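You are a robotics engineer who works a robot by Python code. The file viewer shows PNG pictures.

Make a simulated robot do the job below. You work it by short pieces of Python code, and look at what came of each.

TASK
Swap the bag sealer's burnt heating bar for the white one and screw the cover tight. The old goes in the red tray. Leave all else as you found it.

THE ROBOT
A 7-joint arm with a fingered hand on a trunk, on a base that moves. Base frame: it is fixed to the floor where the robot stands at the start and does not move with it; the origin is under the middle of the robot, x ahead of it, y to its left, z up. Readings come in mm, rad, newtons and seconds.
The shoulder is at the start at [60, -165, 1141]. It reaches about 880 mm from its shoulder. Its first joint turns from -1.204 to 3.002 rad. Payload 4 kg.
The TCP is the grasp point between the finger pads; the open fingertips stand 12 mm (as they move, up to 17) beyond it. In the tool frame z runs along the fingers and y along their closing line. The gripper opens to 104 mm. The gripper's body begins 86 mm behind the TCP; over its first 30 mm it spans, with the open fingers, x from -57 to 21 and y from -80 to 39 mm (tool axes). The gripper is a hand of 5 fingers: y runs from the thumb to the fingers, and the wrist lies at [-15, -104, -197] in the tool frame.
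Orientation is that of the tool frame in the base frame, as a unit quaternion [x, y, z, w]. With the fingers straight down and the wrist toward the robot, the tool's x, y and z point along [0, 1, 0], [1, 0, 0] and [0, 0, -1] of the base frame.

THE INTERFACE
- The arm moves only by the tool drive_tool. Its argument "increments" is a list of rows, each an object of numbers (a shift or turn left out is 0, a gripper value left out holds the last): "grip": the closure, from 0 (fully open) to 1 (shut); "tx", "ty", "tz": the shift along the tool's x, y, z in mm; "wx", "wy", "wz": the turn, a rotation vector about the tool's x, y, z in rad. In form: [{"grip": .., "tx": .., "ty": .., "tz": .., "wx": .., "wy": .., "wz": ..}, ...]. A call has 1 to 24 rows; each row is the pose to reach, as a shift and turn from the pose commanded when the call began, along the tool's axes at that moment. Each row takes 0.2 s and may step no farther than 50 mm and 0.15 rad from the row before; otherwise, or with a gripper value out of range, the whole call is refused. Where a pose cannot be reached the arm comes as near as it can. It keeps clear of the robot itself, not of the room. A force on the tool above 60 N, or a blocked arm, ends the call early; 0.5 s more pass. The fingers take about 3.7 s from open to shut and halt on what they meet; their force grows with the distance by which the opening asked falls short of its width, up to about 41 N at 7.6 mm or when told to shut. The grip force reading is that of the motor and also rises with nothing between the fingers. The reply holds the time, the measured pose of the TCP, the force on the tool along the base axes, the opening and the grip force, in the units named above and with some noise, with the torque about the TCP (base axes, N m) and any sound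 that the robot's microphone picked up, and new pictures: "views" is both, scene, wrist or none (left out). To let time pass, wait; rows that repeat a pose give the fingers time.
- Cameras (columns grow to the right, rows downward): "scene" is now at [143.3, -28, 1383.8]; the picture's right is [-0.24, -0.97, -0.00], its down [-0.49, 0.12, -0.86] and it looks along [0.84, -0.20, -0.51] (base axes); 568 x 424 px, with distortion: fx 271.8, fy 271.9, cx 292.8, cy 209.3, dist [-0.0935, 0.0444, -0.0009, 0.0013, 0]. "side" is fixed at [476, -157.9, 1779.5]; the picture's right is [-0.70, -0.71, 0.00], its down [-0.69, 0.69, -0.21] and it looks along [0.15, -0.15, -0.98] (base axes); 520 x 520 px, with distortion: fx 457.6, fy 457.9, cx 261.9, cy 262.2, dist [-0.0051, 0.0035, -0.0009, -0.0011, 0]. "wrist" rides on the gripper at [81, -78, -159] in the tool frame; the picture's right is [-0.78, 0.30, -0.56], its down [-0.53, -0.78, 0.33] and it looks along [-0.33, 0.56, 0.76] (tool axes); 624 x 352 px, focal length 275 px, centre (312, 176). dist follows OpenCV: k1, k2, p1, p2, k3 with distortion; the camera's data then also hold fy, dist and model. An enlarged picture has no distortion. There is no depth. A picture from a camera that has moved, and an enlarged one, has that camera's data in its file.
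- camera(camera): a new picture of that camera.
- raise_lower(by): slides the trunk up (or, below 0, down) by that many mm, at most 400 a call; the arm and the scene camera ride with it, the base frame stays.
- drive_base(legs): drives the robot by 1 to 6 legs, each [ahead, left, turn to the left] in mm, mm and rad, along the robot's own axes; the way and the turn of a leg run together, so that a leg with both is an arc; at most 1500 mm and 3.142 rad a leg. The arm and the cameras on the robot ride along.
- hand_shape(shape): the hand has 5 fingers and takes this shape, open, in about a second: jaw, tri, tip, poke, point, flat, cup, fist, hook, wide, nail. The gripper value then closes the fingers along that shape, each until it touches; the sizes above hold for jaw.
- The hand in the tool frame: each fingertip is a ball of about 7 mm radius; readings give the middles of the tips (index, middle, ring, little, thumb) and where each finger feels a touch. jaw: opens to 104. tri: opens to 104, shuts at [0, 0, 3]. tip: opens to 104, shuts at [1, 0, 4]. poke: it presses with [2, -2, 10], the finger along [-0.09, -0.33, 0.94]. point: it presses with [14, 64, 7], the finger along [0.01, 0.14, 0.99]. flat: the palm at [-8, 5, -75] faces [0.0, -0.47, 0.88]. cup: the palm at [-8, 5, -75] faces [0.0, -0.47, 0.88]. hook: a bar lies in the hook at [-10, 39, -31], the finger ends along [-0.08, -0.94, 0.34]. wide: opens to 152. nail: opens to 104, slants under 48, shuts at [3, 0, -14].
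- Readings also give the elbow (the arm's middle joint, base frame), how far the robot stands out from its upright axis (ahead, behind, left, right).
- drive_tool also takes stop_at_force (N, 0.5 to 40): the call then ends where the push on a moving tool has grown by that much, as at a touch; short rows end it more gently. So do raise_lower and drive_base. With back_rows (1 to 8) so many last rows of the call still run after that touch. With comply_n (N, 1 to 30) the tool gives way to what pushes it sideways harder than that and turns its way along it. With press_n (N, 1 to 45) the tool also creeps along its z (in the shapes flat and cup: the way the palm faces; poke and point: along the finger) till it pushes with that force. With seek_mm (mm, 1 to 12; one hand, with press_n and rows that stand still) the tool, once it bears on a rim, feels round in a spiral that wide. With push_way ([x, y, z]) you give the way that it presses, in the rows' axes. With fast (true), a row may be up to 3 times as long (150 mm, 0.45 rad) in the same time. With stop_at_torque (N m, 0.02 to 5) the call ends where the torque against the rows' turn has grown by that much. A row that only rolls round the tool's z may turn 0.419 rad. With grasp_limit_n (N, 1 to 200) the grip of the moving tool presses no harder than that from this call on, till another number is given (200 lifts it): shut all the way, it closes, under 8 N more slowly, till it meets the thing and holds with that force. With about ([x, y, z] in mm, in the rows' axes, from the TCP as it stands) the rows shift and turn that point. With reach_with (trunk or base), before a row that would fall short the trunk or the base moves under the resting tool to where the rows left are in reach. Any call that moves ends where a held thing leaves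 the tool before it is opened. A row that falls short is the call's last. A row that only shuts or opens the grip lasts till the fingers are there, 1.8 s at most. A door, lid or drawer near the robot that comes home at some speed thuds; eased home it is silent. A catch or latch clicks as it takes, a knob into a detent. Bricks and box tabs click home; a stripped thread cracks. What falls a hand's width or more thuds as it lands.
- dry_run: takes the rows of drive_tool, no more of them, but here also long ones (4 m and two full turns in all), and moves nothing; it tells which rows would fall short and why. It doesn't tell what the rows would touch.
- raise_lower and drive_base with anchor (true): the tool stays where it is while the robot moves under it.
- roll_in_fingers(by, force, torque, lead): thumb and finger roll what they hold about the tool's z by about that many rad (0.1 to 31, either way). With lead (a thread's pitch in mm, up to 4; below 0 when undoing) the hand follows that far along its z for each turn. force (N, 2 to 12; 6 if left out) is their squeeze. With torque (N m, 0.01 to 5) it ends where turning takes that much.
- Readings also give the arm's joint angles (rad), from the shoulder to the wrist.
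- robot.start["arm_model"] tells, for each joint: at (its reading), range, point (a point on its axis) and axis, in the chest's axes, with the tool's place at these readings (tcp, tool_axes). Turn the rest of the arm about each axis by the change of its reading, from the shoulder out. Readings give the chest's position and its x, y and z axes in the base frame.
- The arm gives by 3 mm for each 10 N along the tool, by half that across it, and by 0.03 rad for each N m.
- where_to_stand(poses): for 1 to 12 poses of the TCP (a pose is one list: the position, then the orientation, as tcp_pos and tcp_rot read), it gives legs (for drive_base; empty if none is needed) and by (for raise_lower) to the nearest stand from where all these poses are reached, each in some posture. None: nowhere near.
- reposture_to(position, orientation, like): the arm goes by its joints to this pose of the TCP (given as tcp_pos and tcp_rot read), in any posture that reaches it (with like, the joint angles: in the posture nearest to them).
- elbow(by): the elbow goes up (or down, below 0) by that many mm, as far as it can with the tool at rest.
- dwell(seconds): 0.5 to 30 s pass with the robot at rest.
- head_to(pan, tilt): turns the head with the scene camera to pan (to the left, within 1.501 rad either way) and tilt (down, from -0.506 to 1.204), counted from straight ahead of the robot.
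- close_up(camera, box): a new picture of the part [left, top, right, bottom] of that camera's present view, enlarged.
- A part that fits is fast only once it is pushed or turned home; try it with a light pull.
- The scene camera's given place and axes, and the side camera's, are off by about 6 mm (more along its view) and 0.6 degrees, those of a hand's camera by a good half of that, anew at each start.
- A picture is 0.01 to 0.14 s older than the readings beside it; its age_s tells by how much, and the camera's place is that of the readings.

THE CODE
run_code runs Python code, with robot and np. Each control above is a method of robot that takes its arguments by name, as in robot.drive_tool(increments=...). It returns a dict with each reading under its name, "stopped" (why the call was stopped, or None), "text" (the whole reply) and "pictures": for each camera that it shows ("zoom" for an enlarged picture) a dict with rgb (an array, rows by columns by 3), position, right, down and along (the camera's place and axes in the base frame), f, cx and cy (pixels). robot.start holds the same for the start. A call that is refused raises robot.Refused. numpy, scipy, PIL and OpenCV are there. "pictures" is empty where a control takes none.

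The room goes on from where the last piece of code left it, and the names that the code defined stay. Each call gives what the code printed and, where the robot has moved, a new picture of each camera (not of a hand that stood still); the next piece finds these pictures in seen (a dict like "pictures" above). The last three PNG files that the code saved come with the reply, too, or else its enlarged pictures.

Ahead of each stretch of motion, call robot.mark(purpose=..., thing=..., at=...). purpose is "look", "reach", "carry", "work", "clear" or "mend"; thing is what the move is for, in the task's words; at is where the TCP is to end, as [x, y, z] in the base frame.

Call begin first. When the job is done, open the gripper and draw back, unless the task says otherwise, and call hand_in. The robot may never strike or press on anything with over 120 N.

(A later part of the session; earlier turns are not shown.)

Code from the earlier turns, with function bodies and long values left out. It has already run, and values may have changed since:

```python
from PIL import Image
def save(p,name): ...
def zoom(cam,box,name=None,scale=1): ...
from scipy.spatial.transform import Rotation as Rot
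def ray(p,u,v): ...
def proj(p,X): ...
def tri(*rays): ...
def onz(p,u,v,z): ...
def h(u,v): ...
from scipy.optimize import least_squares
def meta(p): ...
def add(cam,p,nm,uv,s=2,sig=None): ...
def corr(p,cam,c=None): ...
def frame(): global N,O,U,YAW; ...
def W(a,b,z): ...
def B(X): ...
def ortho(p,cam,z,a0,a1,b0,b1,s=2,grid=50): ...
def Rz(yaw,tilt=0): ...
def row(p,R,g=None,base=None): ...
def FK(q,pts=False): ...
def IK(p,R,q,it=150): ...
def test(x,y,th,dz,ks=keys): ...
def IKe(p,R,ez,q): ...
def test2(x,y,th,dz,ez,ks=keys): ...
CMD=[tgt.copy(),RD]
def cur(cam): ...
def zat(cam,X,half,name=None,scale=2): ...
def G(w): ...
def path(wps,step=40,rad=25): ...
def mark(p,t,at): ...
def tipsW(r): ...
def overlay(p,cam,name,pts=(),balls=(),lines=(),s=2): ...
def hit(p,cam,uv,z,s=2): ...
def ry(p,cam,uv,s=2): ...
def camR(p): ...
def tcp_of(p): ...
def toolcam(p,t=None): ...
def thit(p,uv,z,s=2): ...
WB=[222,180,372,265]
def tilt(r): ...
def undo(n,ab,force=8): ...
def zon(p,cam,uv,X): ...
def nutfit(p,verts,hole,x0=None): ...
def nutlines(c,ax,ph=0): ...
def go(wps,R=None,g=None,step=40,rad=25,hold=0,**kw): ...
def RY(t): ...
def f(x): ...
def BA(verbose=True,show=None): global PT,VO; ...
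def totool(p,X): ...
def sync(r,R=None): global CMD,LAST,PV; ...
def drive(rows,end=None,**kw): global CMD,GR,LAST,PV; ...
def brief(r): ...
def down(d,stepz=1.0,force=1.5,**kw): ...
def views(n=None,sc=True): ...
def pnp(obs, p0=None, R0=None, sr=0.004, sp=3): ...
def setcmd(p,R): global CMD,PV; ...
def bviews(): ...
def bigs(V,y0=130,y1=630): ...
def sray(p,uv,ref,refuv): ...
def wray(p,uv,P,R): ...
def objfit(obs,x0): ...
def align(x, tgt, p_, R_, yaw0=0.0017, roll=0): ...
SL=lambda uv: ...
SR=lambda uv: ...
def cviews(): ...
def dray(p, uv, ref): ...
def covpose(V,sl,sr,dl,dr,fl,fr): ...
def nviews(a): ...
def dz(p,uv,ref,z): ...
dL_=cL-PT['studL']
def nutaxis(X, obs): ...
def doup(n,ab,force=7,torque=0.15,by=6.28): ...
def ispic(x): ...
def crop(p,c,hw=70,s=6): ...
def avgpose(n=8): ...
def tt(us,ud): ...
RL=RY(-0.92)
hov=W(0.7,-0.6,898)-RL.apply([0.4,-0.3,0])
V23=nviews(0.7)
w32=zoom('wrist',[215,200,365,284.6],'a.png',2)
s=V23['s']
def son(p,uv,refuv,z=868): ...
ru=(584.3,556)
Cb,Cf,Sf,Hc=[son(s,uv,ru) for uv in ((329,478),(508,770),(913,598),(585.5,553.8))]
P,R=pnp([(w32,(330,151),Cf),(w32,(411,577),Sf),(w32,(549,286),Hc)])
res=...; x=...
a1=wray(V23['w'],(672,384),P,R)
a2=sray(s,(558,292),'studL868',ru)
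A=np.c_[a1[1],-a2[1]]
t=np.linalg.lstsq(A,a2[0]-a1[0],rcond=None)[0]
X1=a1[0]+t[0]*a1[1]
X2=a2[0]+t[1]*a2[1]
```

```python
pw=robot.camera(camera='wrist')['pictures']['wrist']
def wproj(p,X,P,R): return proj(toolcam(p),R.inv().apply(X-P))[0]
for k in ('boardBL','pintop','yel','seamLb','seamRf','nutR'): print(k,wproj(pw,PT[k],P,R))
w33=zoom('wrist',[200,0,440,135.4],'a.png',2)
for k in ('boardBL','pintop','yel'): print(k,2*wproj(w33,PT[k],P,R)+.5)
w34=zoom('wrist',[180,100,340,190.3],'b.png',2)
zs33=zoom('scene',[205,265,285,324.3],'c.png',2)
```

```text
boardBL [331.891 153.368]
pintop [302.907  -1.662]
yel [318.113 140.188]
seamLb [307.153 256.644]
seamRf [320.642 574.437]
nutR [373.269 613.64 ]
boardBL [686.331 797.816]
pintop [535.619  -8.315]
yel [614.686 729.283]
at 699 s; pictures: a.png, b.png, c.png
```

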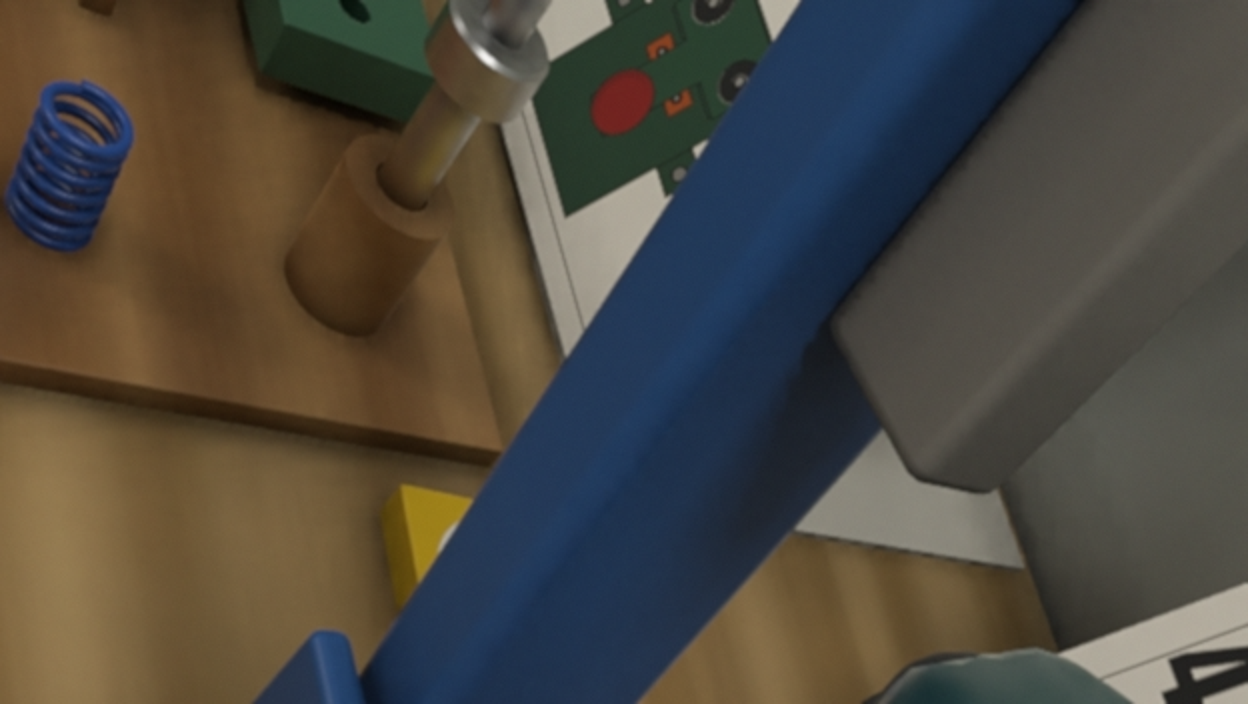

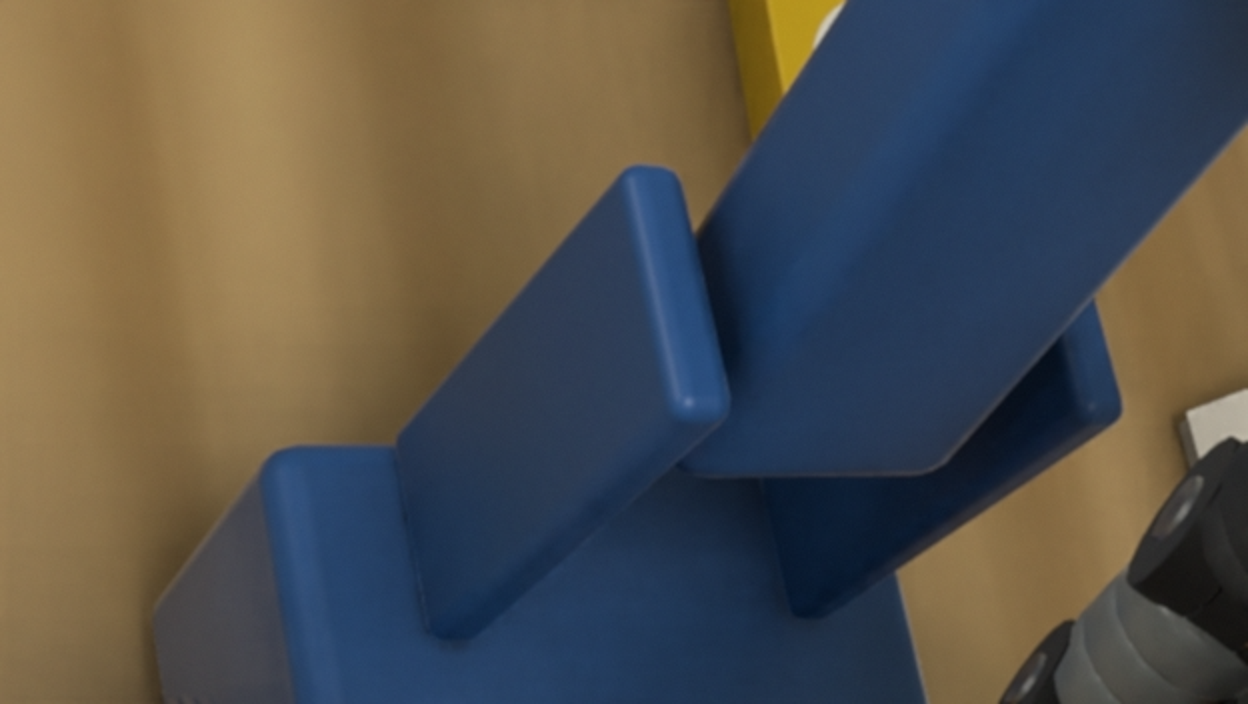

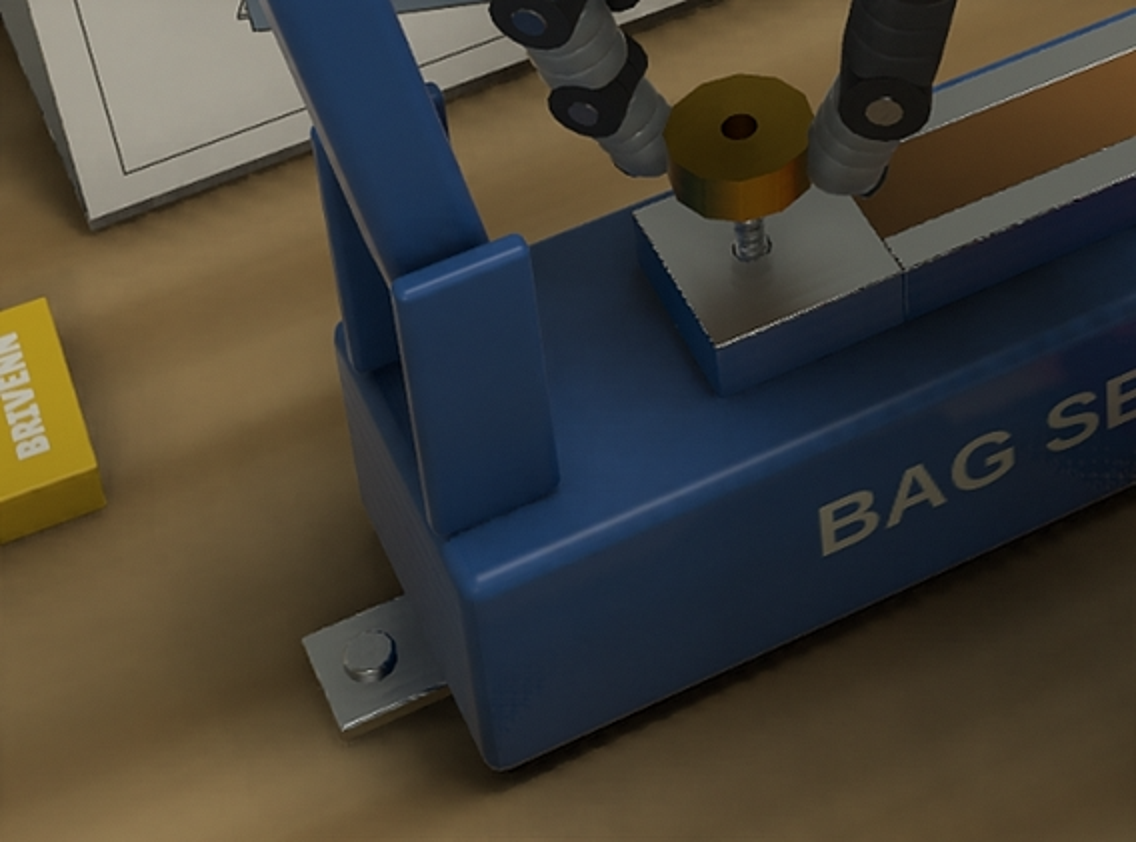

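```python
sh=((Cb-PT['covLback'])+(Cf-PT['covLfront'])+(Sf-PT['seamLf']))/3;sh[2]=0;print(B(W(0,0,0)+sh))
for wgt in (0,1):
    obs=[(w32,(330,151),PT['covLfront']+sh),(w32,(411,577),PT['seamLf']+sh),(w32,(549,286),Hc)]+[(w34,(1186,412),PT['boardBL'])]*wgt
    P,R=pnp(obs)
    a1=wray(V23['w'],(672,384),P,R)
    X,e=tri(a1,a2);print('tri',B(X),e,'tool',R.inv().apply(X-P))
    print('grasp based',B(P+R.apply(thit(V23['w'],(672,384),-1.3))))
# joint fit of the nut's polygon in both pictures
wv=[(622,227),(691,230),(754,270),(797,337),(807,420),(784,495),(730,546),(664,549),(534,434),(528,348),(559,268)]
sv=[(560,178),(641,185),(699,222),(721,276),(707,337),(646,387),(561,411),(479,404),(418,366),(396,309),(416,249),(478,202)]
def f(x):
    Rn=Rot.from_rotvec(x[3]*U+x[4]*N);nr=Rn.apply([0,0,1]);c=W(*x[:3]);r=[]
    for rays in ([wray(V23['w'],uv,P,R) for uv in wv],[sray(s,uv,'studL868',ru) for uv in sv[:3]+sv[5:]]):
        for o,d in rays:
            X=o+d*((c-o)@nr)/(d@nr);l=Rn.inv().apply(X-c);an=np.arctan2(l[1],l[0])
            r+=[np.hypot(l[0],l[1])-x[5],((an-x[6]+np.pi/12)%(np.pi/6)-np.pi/12)*14*.4]
    for o,d in (a1,a2): r+=list(np.cross(c-o,d)*1.5)
    return np.array(r)
best=min((least_squares(f,[.9,.6,898.3,0,0,14,p]) for p in np.linspace(0,.5,5)),key=lambda q:q.cost);print(best.x,np.abs(best.fun).max())
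```

```text
[0.377 0.466 0.   ]
pnp [  1.37   0.67 898.2 ] [-0.002  0.    -0.924] maxres 0.14145508917773952
tri [  0.892   0.501 898.19 ] [0.17, 0.17] tool [0.423 0.277 0.006]
grasp based [  0.919  -0.205 899.494]
pnp [  1.35   0.76 898.05] [-0.001 -0.001 -0.924] maxres 0.138411915907227
tri [  0.884   0.474 898.213] [0.17, 0.17] tool [ 0.503  0.198 -0.164]
grasp based [  0.895  -0.119 899.349]
[  0.935   0.602 898.001   0.014  -0.004  13.966  -0.109] 0.5556857115172971
at 699 s; pictures: none, as the robot has not moved
```

```python
setcmd(P,R)
dxy=W(0.71,-0.59,0)-W(0.9,0.3,0)
c0=CMD[0].copy()
zs=[1,2,2.8]+list(np.arange(3.5,12.6,0.75))
ps=[c0+dxy*min(1,(i+1)/2)-[0,0,z] for i,z in enumerate(zs)]
r=drive([row(p,CMD[1]) for p in ps],(ps[-1],CMD[1]),stop_at_force=2.2,grasp_limit_n=6)
V24=nviews(0.7)
```

```text
t 703.1 B [  1.1   1.5 886.9] rot [-0.003  0.002 -0.922] F [ 0.8 -0.6 -1.9] T [ 0.02  0.02 -0.02] w 19.5 gf 6.1 tips [-0.4, 17.1, 3.9] [0.6, -19.2, 3.0] stop stopped in row 16: the force on the tool changed by as much as was asked; the commanded pose now lies on the row's line, as far along as the tool got
    touch: [[1.0, 11.5, 4.4], -, -, -, [-2.1, -14.1, 2.6]]
at 703 s; pictures: scene, wrist, side, a.png, b.png
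```

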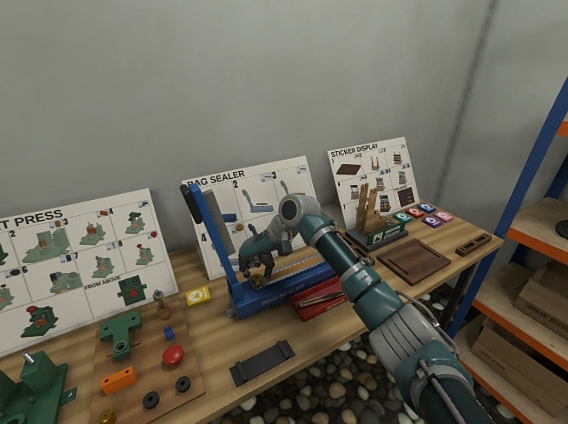

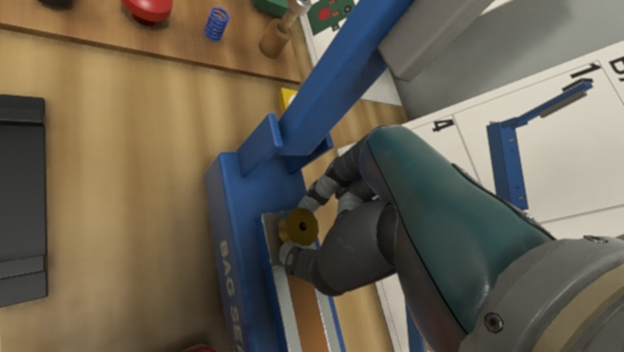

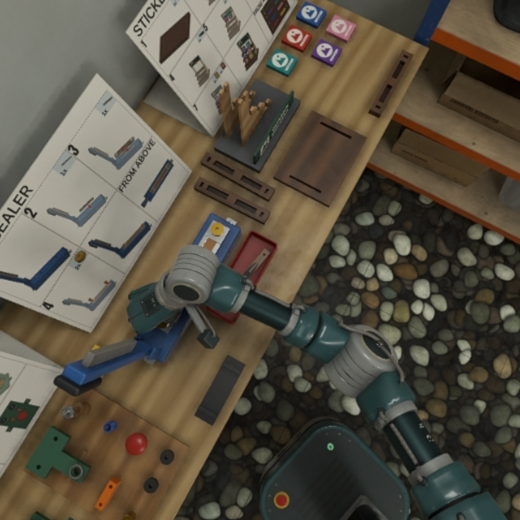

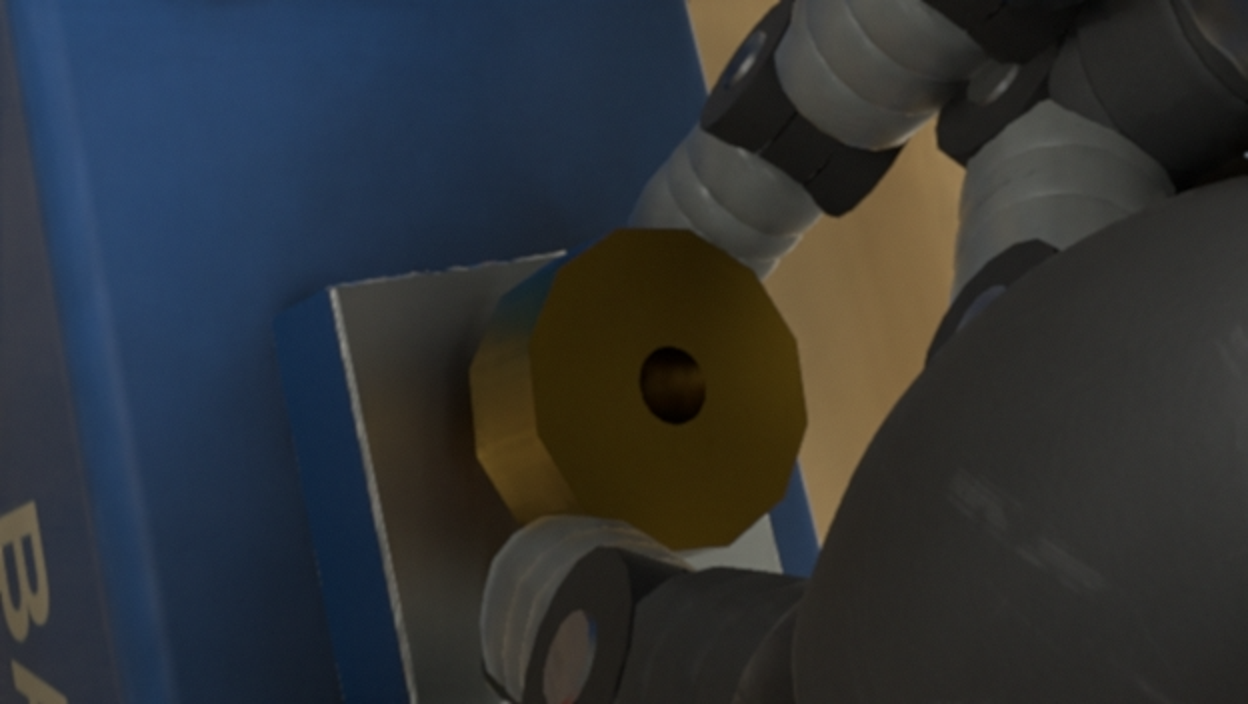

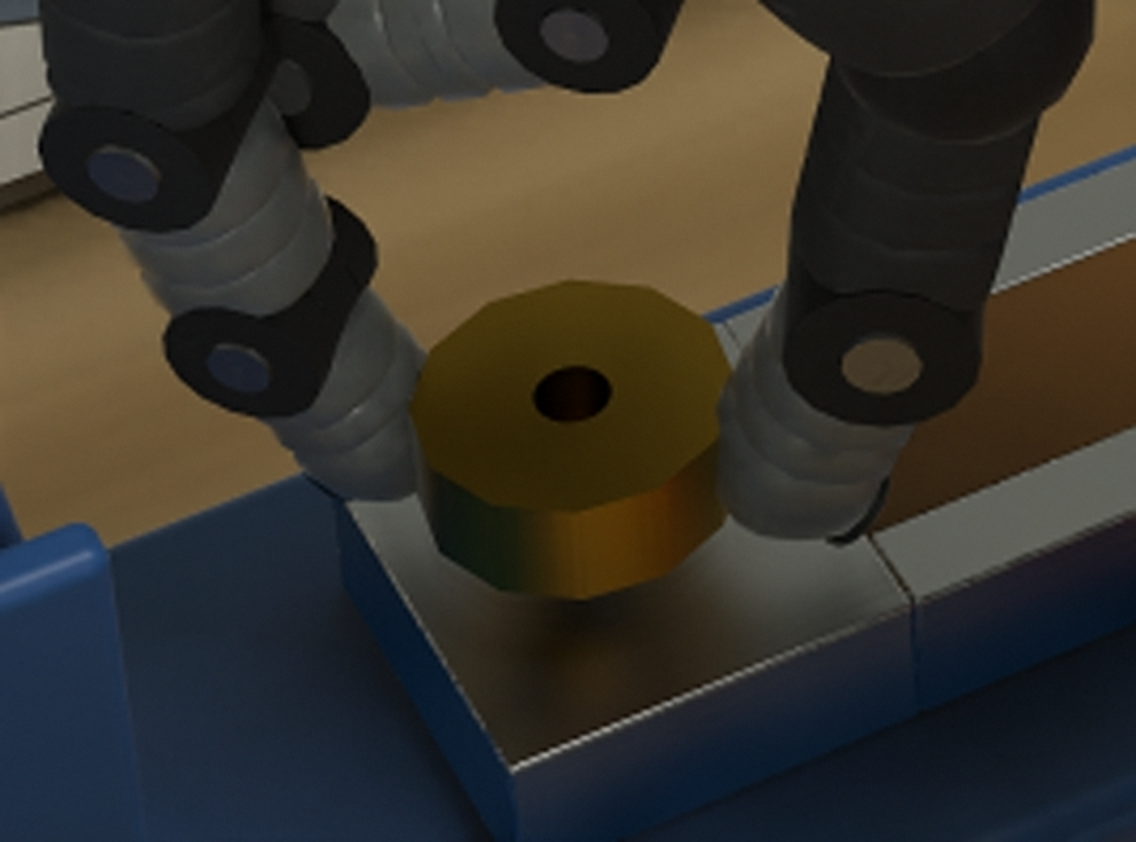

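```python
def nutz(p,uv,cfuv):
    ru_=np.array(ru)+np.array(cfuv)-np.array((508,770))
    o,d=sray(p,uv,'studL868',tuple(ru_));X,e=tri((o,d),(PT['studL868'],np.array([0,0,1.])));return B(X).round(2),e
print(nutz(V24['s'],(573,393),(510,770)))
mark('work','left thumb nut',W(0.7,-0.6,882))
r=robot.roll_in_fingers(by=6.28,force=7,lead=1.0);brief(r);sync(r);print(tilt(r))
V25=nviews(0.7)
```

```text
(array([  0.81,  -0.62, 887.29]), [0.1, 0.1])
t 721.6 B [  0.8   0.3 886.4] rot [ 0.004  0.005 -0.924] F [-1.2  0.9  0.2] T [-0.02  0.01 -0.03] w 24.4 gf 0.0 tips [7.1, 21.6, 4.4] [-6.3, -22.2, 2.5] stop None
    fingers rolled: 6.231
    strokes: 9
[-0.003 -0.005]
at 722 s; pictures: scene, wrist, side, a.png, b.png
```

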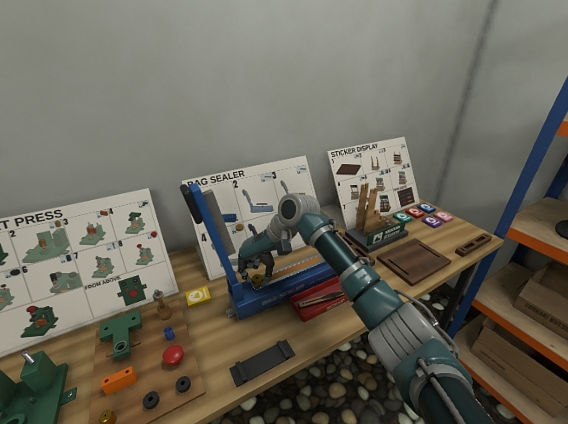

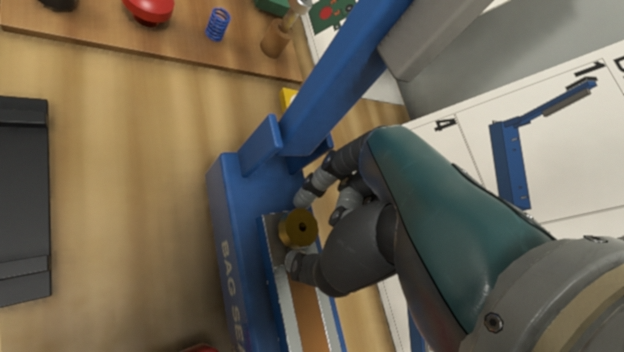

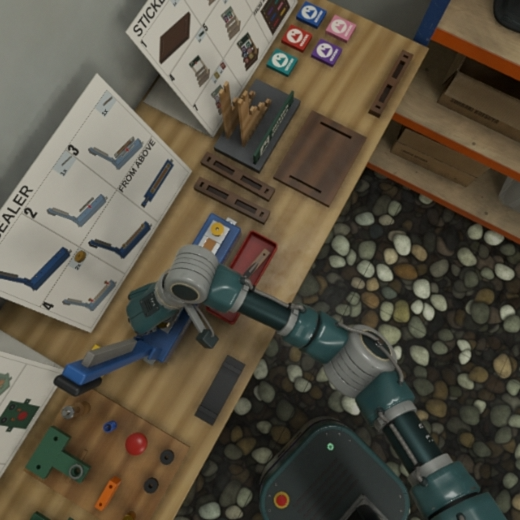

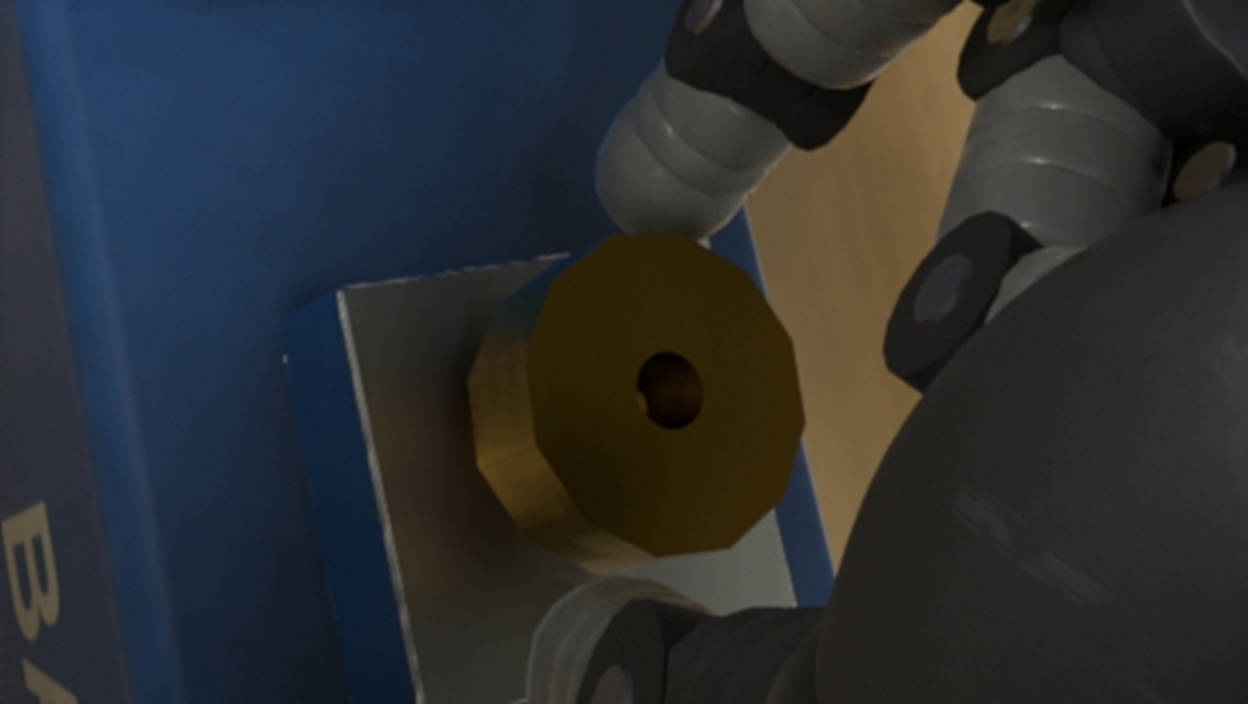

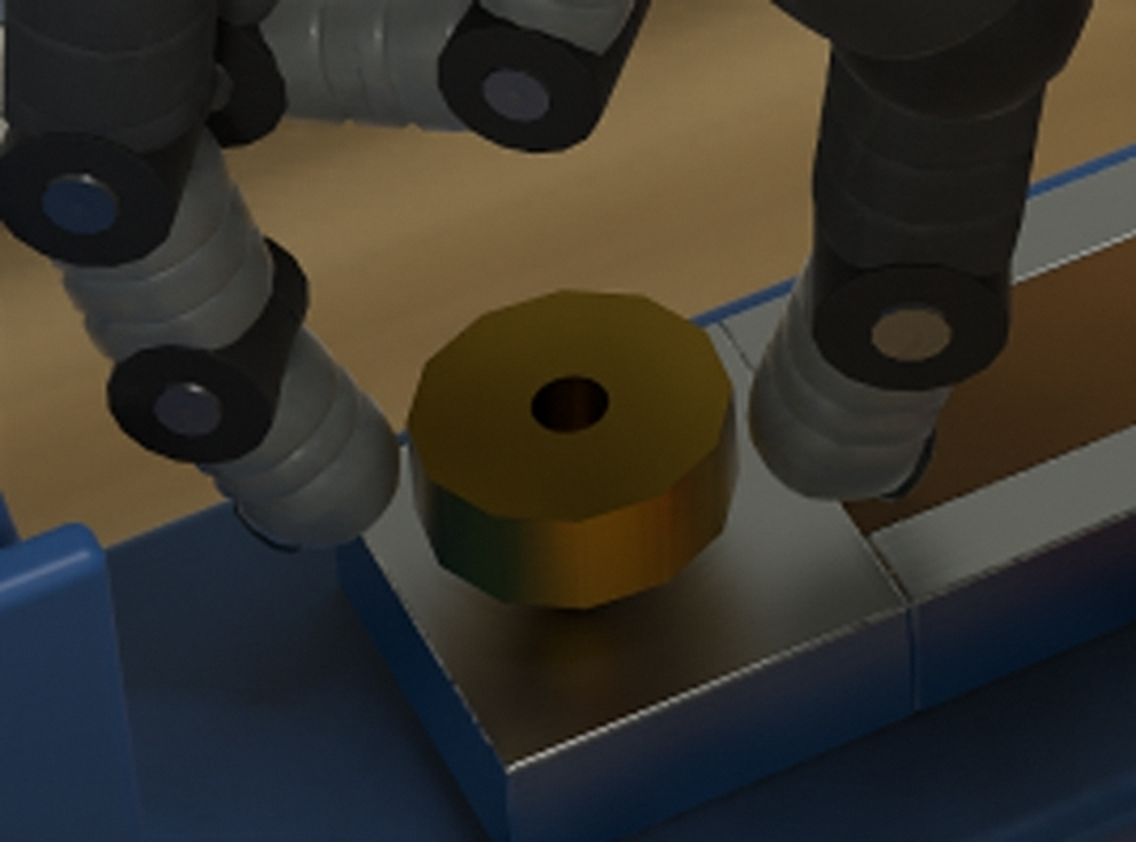

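```python
print(nutz(V25['s'],(570,404),(506,770)))
r=robot.roll_in_fingers(by=14.0,force=7,lead=1.0);brief(r);sync(r);print(tilt(r))
V26=nviews(0.7)
```

```text
(array([  0.8 ,  -0.62, 886.  ]), [0.1, 0.1])
t 767.6 B [  1.4  -0.5 884.3] rot [ 0.004  0.005 -0.924] F [-0.4 -0.6  0.4] T [-0.01 -0.01  0.  ] w 29.8 gf 0.1 tips [8.1, 21.0, 4.5] [-8.1, -21.5, 3.6] stop None
    mean force: [0.29, -0.39, 0.09]
    fingers rolled: 13.98
    strokes: 22
[-0.003 -0.005]
at 768 s; pictures: scene, wrist, side, a.png, b.png
```

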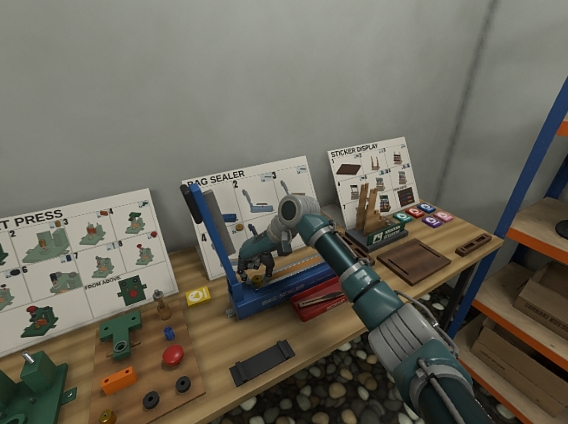

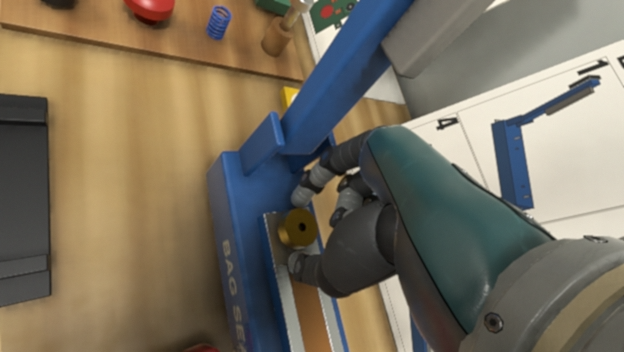

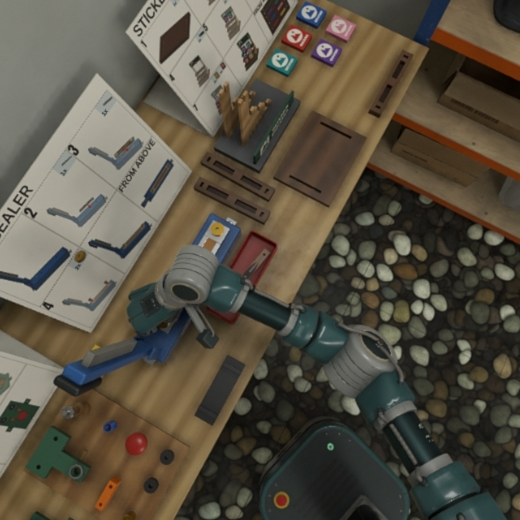

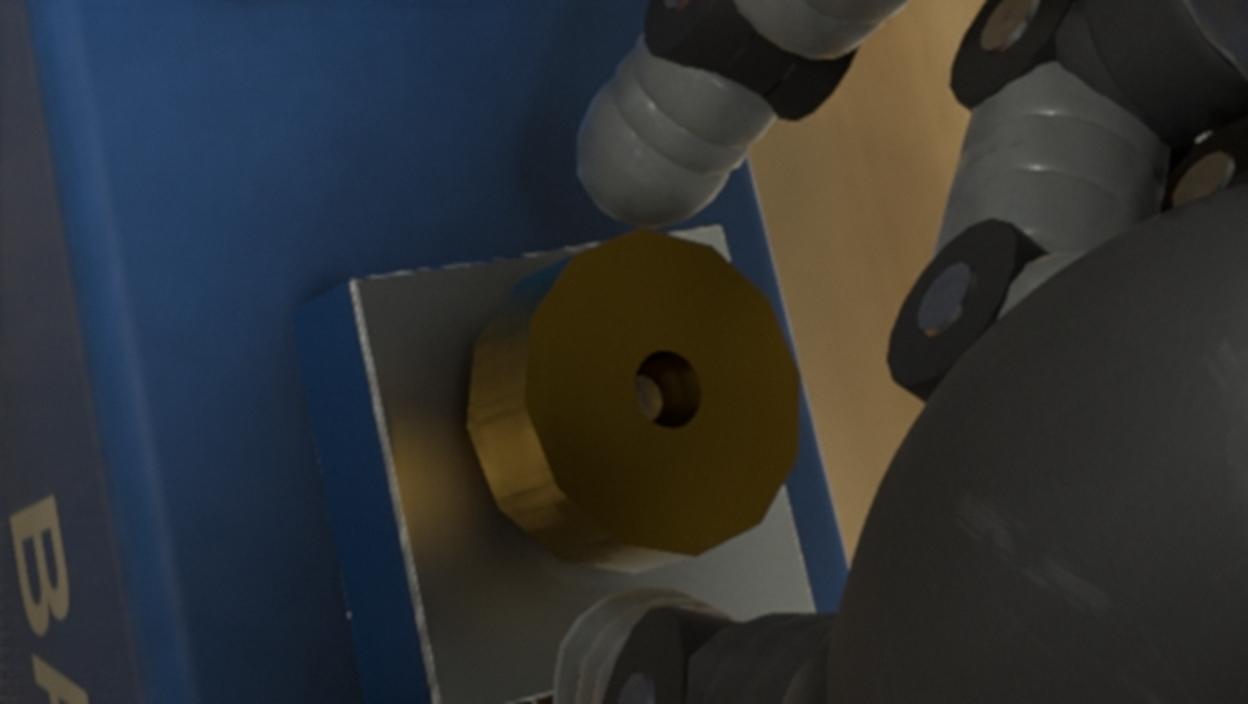

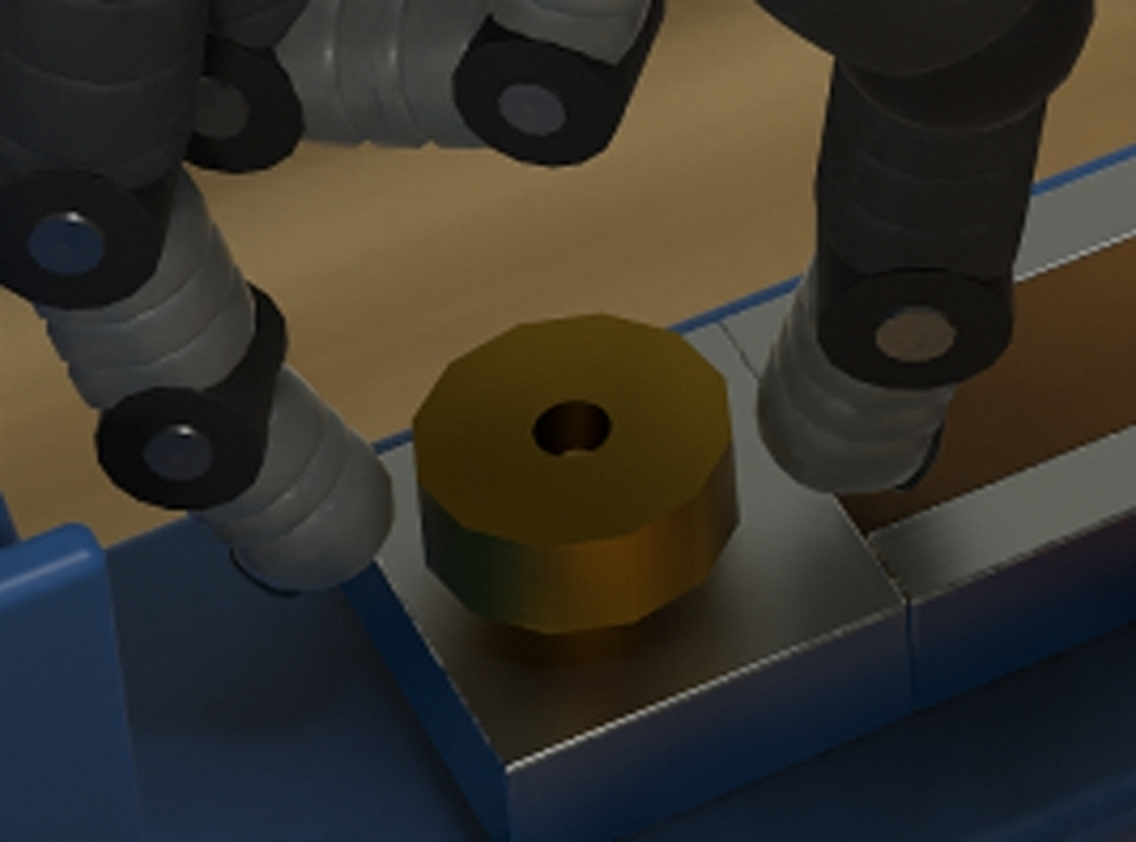

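```python
print(nutz(V26['s'],(572,429),(506,770)))
w=V26['w']
P,R=pnp([(w,(353,280),PT['covLfront']+sh),(w,(721,226),PT['covLback']+sh),(w,(668,389),W(0.71,-0.59,883.15))],p0=W(1.1,-0.1,883.7),sp=1)
setcmd(P,R)
pcl=W(0.7,-0.6,881.6);y0=-0.924
mark('work','left thumb nut',pcl)
r=drive([row(pcl,RY(y0),G(30))]*2,(pcl,RY(y0)),grasp_limit_n=40)
w35=zoom('wrist',WB,'a.png',2)
```

```text
(array([  0.79,  -0.62, 883.08]), [0.08, 0.08])
pnp [  1.08  -0.26 883.24] [ 0.006  0.003 -0.925] maxres 0.15155136638846048
t 768.2 B [  0.2   0.  882. ] rot [ 0.003  0.    -0.922] F [ 0.2 -0.4  0.1] T [0.   0.04 0.01] w 30.9 gf 0.0 tips [-1.1, 21.8, 3.7] [0.5, -23.2, 2.8] stop None
at 768 s; pictures: scene, wrist, side, a.png
```

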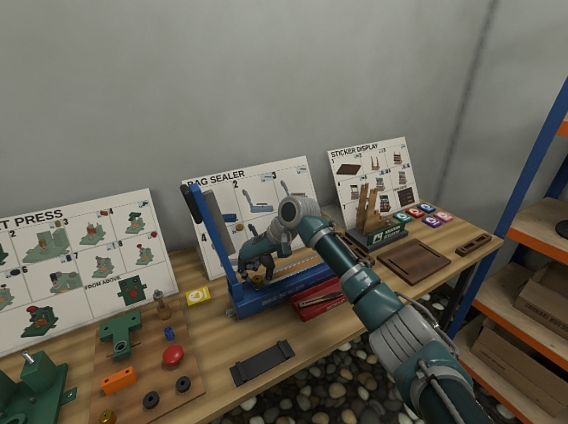

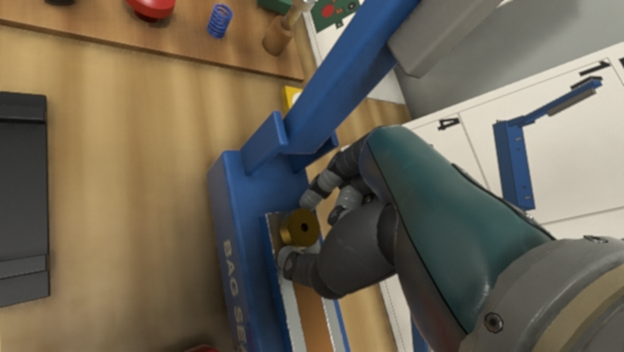

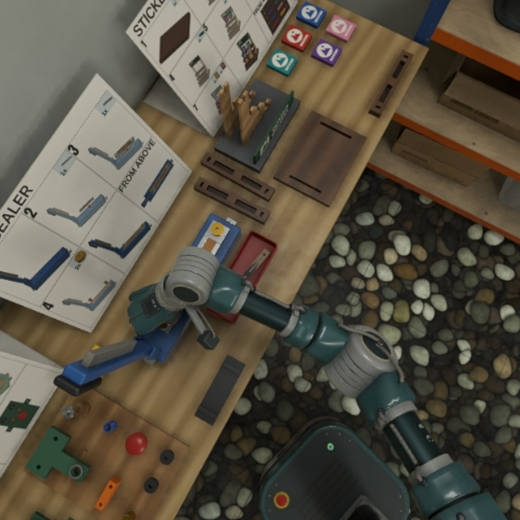

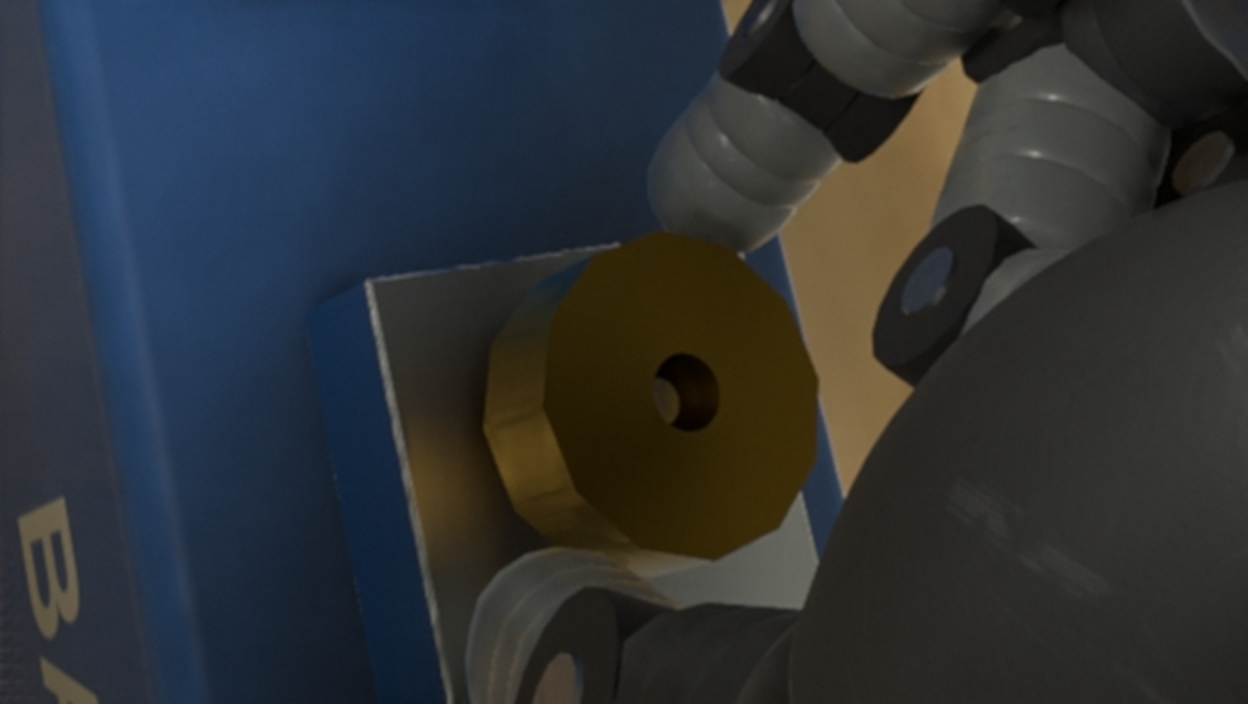

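```python
setcmd(pcl,RY(y0))
r=drive([dict(grip=1.0)]*3,(pcl,RY(y0)),grasp_limit_n=40)
w36=zoom('wrist',WB,'a.png',2)
setcmd(pcl,RY(y0))
ys=y0+0.04*np.arange(1,25)
r=drive([row(pcl,RY(y),1.0) for y in ys],(pcl,RY(ys[-1])),stop_at_torque=0.33,grasp_limit_n=40)
sync(r)
w37=zoom('wrist',WB,'b.png',2)
```

```text
t 769.9 B [  2.5  -1.5 880.2] rot [ 0.003  0.    -0.922] F [ 3.1 -3.1 -0.4] T [0.05 0.03 0.02] w 20.8 gf 39.8 tips [0.0, 18.6, 3.3] [1.2, -14.9, 1.8] stop None
    mean force: [-0.9, -1.76, 0.02]
    touch: [[0.2, 14.2, 2.9], -, -, -, [0.1, -10.1, 2.3]]
t 777.5 B [  1.1  -2.6 879.4] rot [ 0.002  0.006 -0.007] F [ 1.2 -2.3 -0.6] T [0.02 0.03 0.32] w 20.5 gf 39.6 tips [0.0, 18.6, 3.3] [-1.3, -14.6, 1.9] stop stopped in row 24: the torque grew by the amount asked; the commanded pose is now the measured one
    touch: [[0.3, 14.6, 3.1], -, -, -, [-0.4, -11.2, 2.0]]
at 777 s; pictures: scene, wrist, side, a.png, b.png
```

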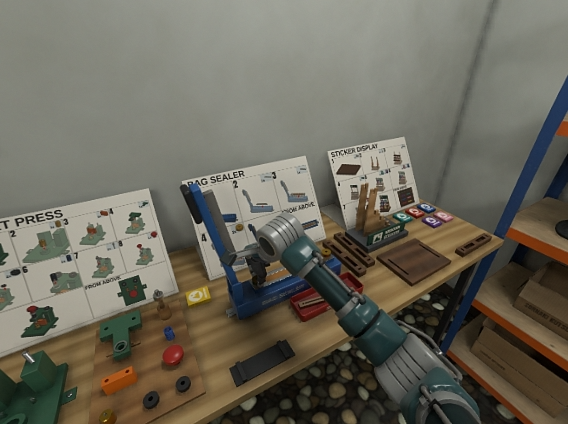

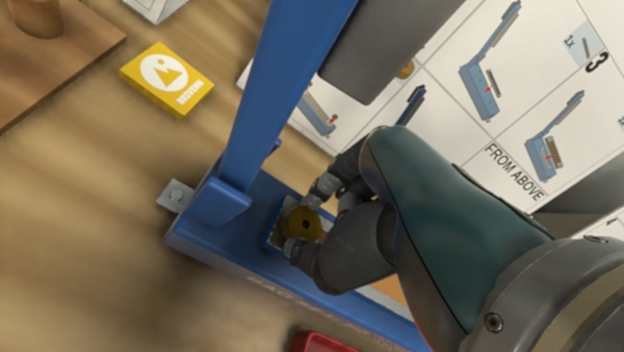

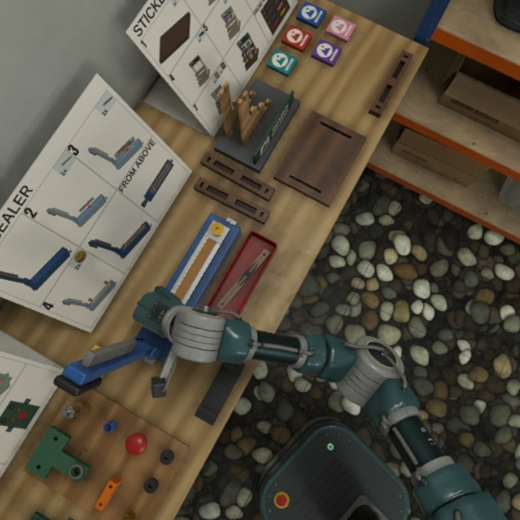

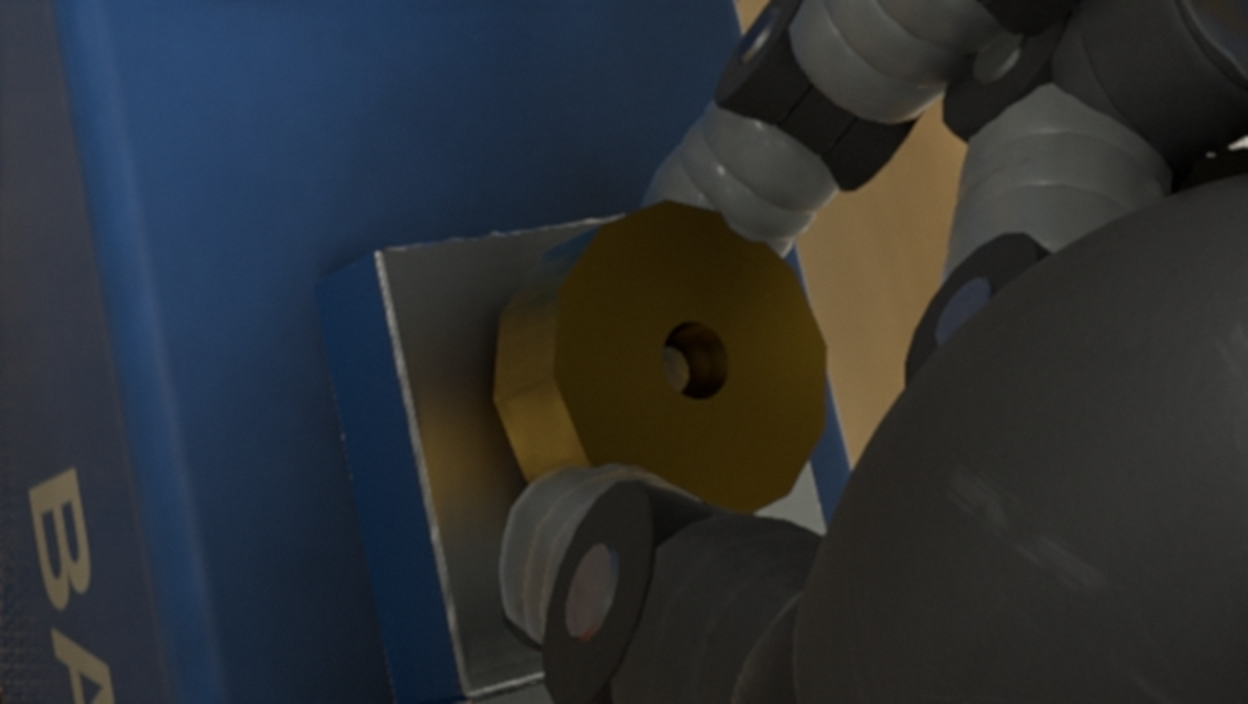

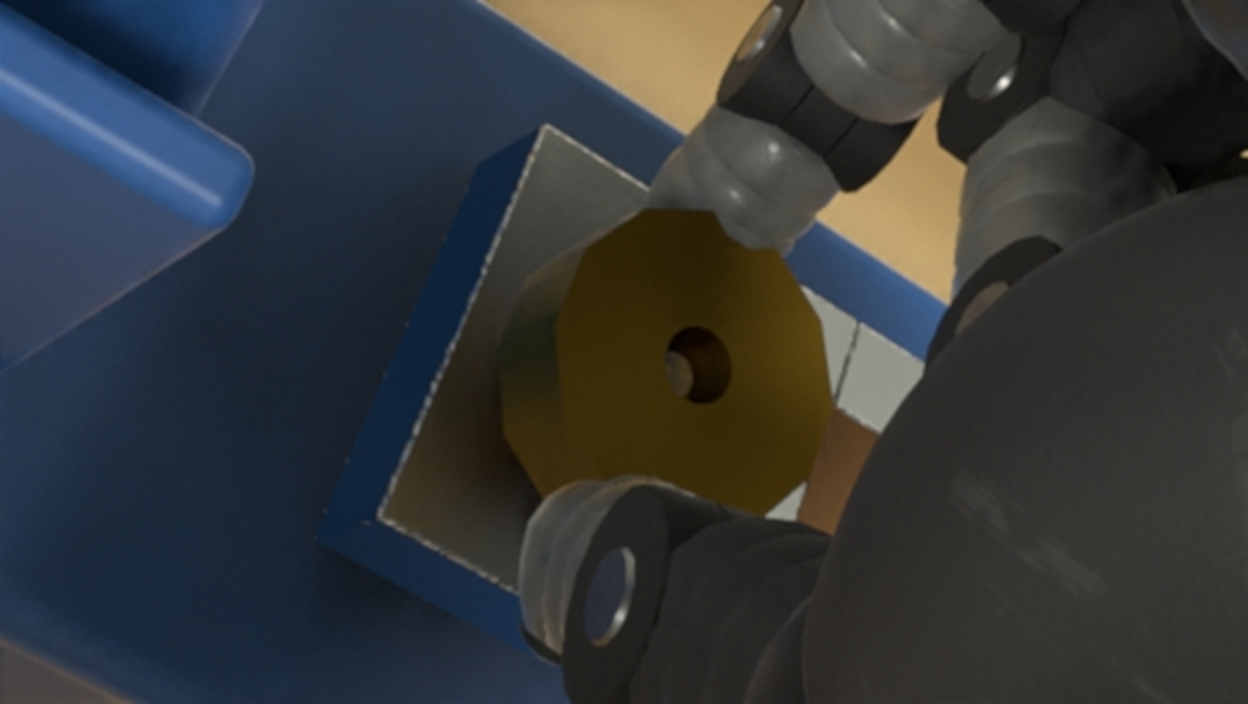

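```python
rows=[dict(wz=0.02*(i+1),grip=1.0) for i in range(4)]
r=drive(rows,None,stop_at_torque=0.07,grasp_limit_n=40)
w38=zoom('wrist',WB,'b.png',2)
```

```text
t 779.1 B [  1.   -2.9 879.4] rot [0.007 0.01  0.047] F [ 1.8 -1.9 -0.1] T [-0.01  0.01  0.35] w 20.8 gf 40.0 tips [0.6, 18.3, 2.9] [-1.3, -14.6, 1.9] stop stopped in row 4: the torque grew by the amount asked; the commanded pose is now the measured one
    touch: [[0.2, 15.0, 2.9], -, -, -, [-0.3, -11.1, 1.5]]
at 779 s; pictures: scene, wrist, side, b.png
```

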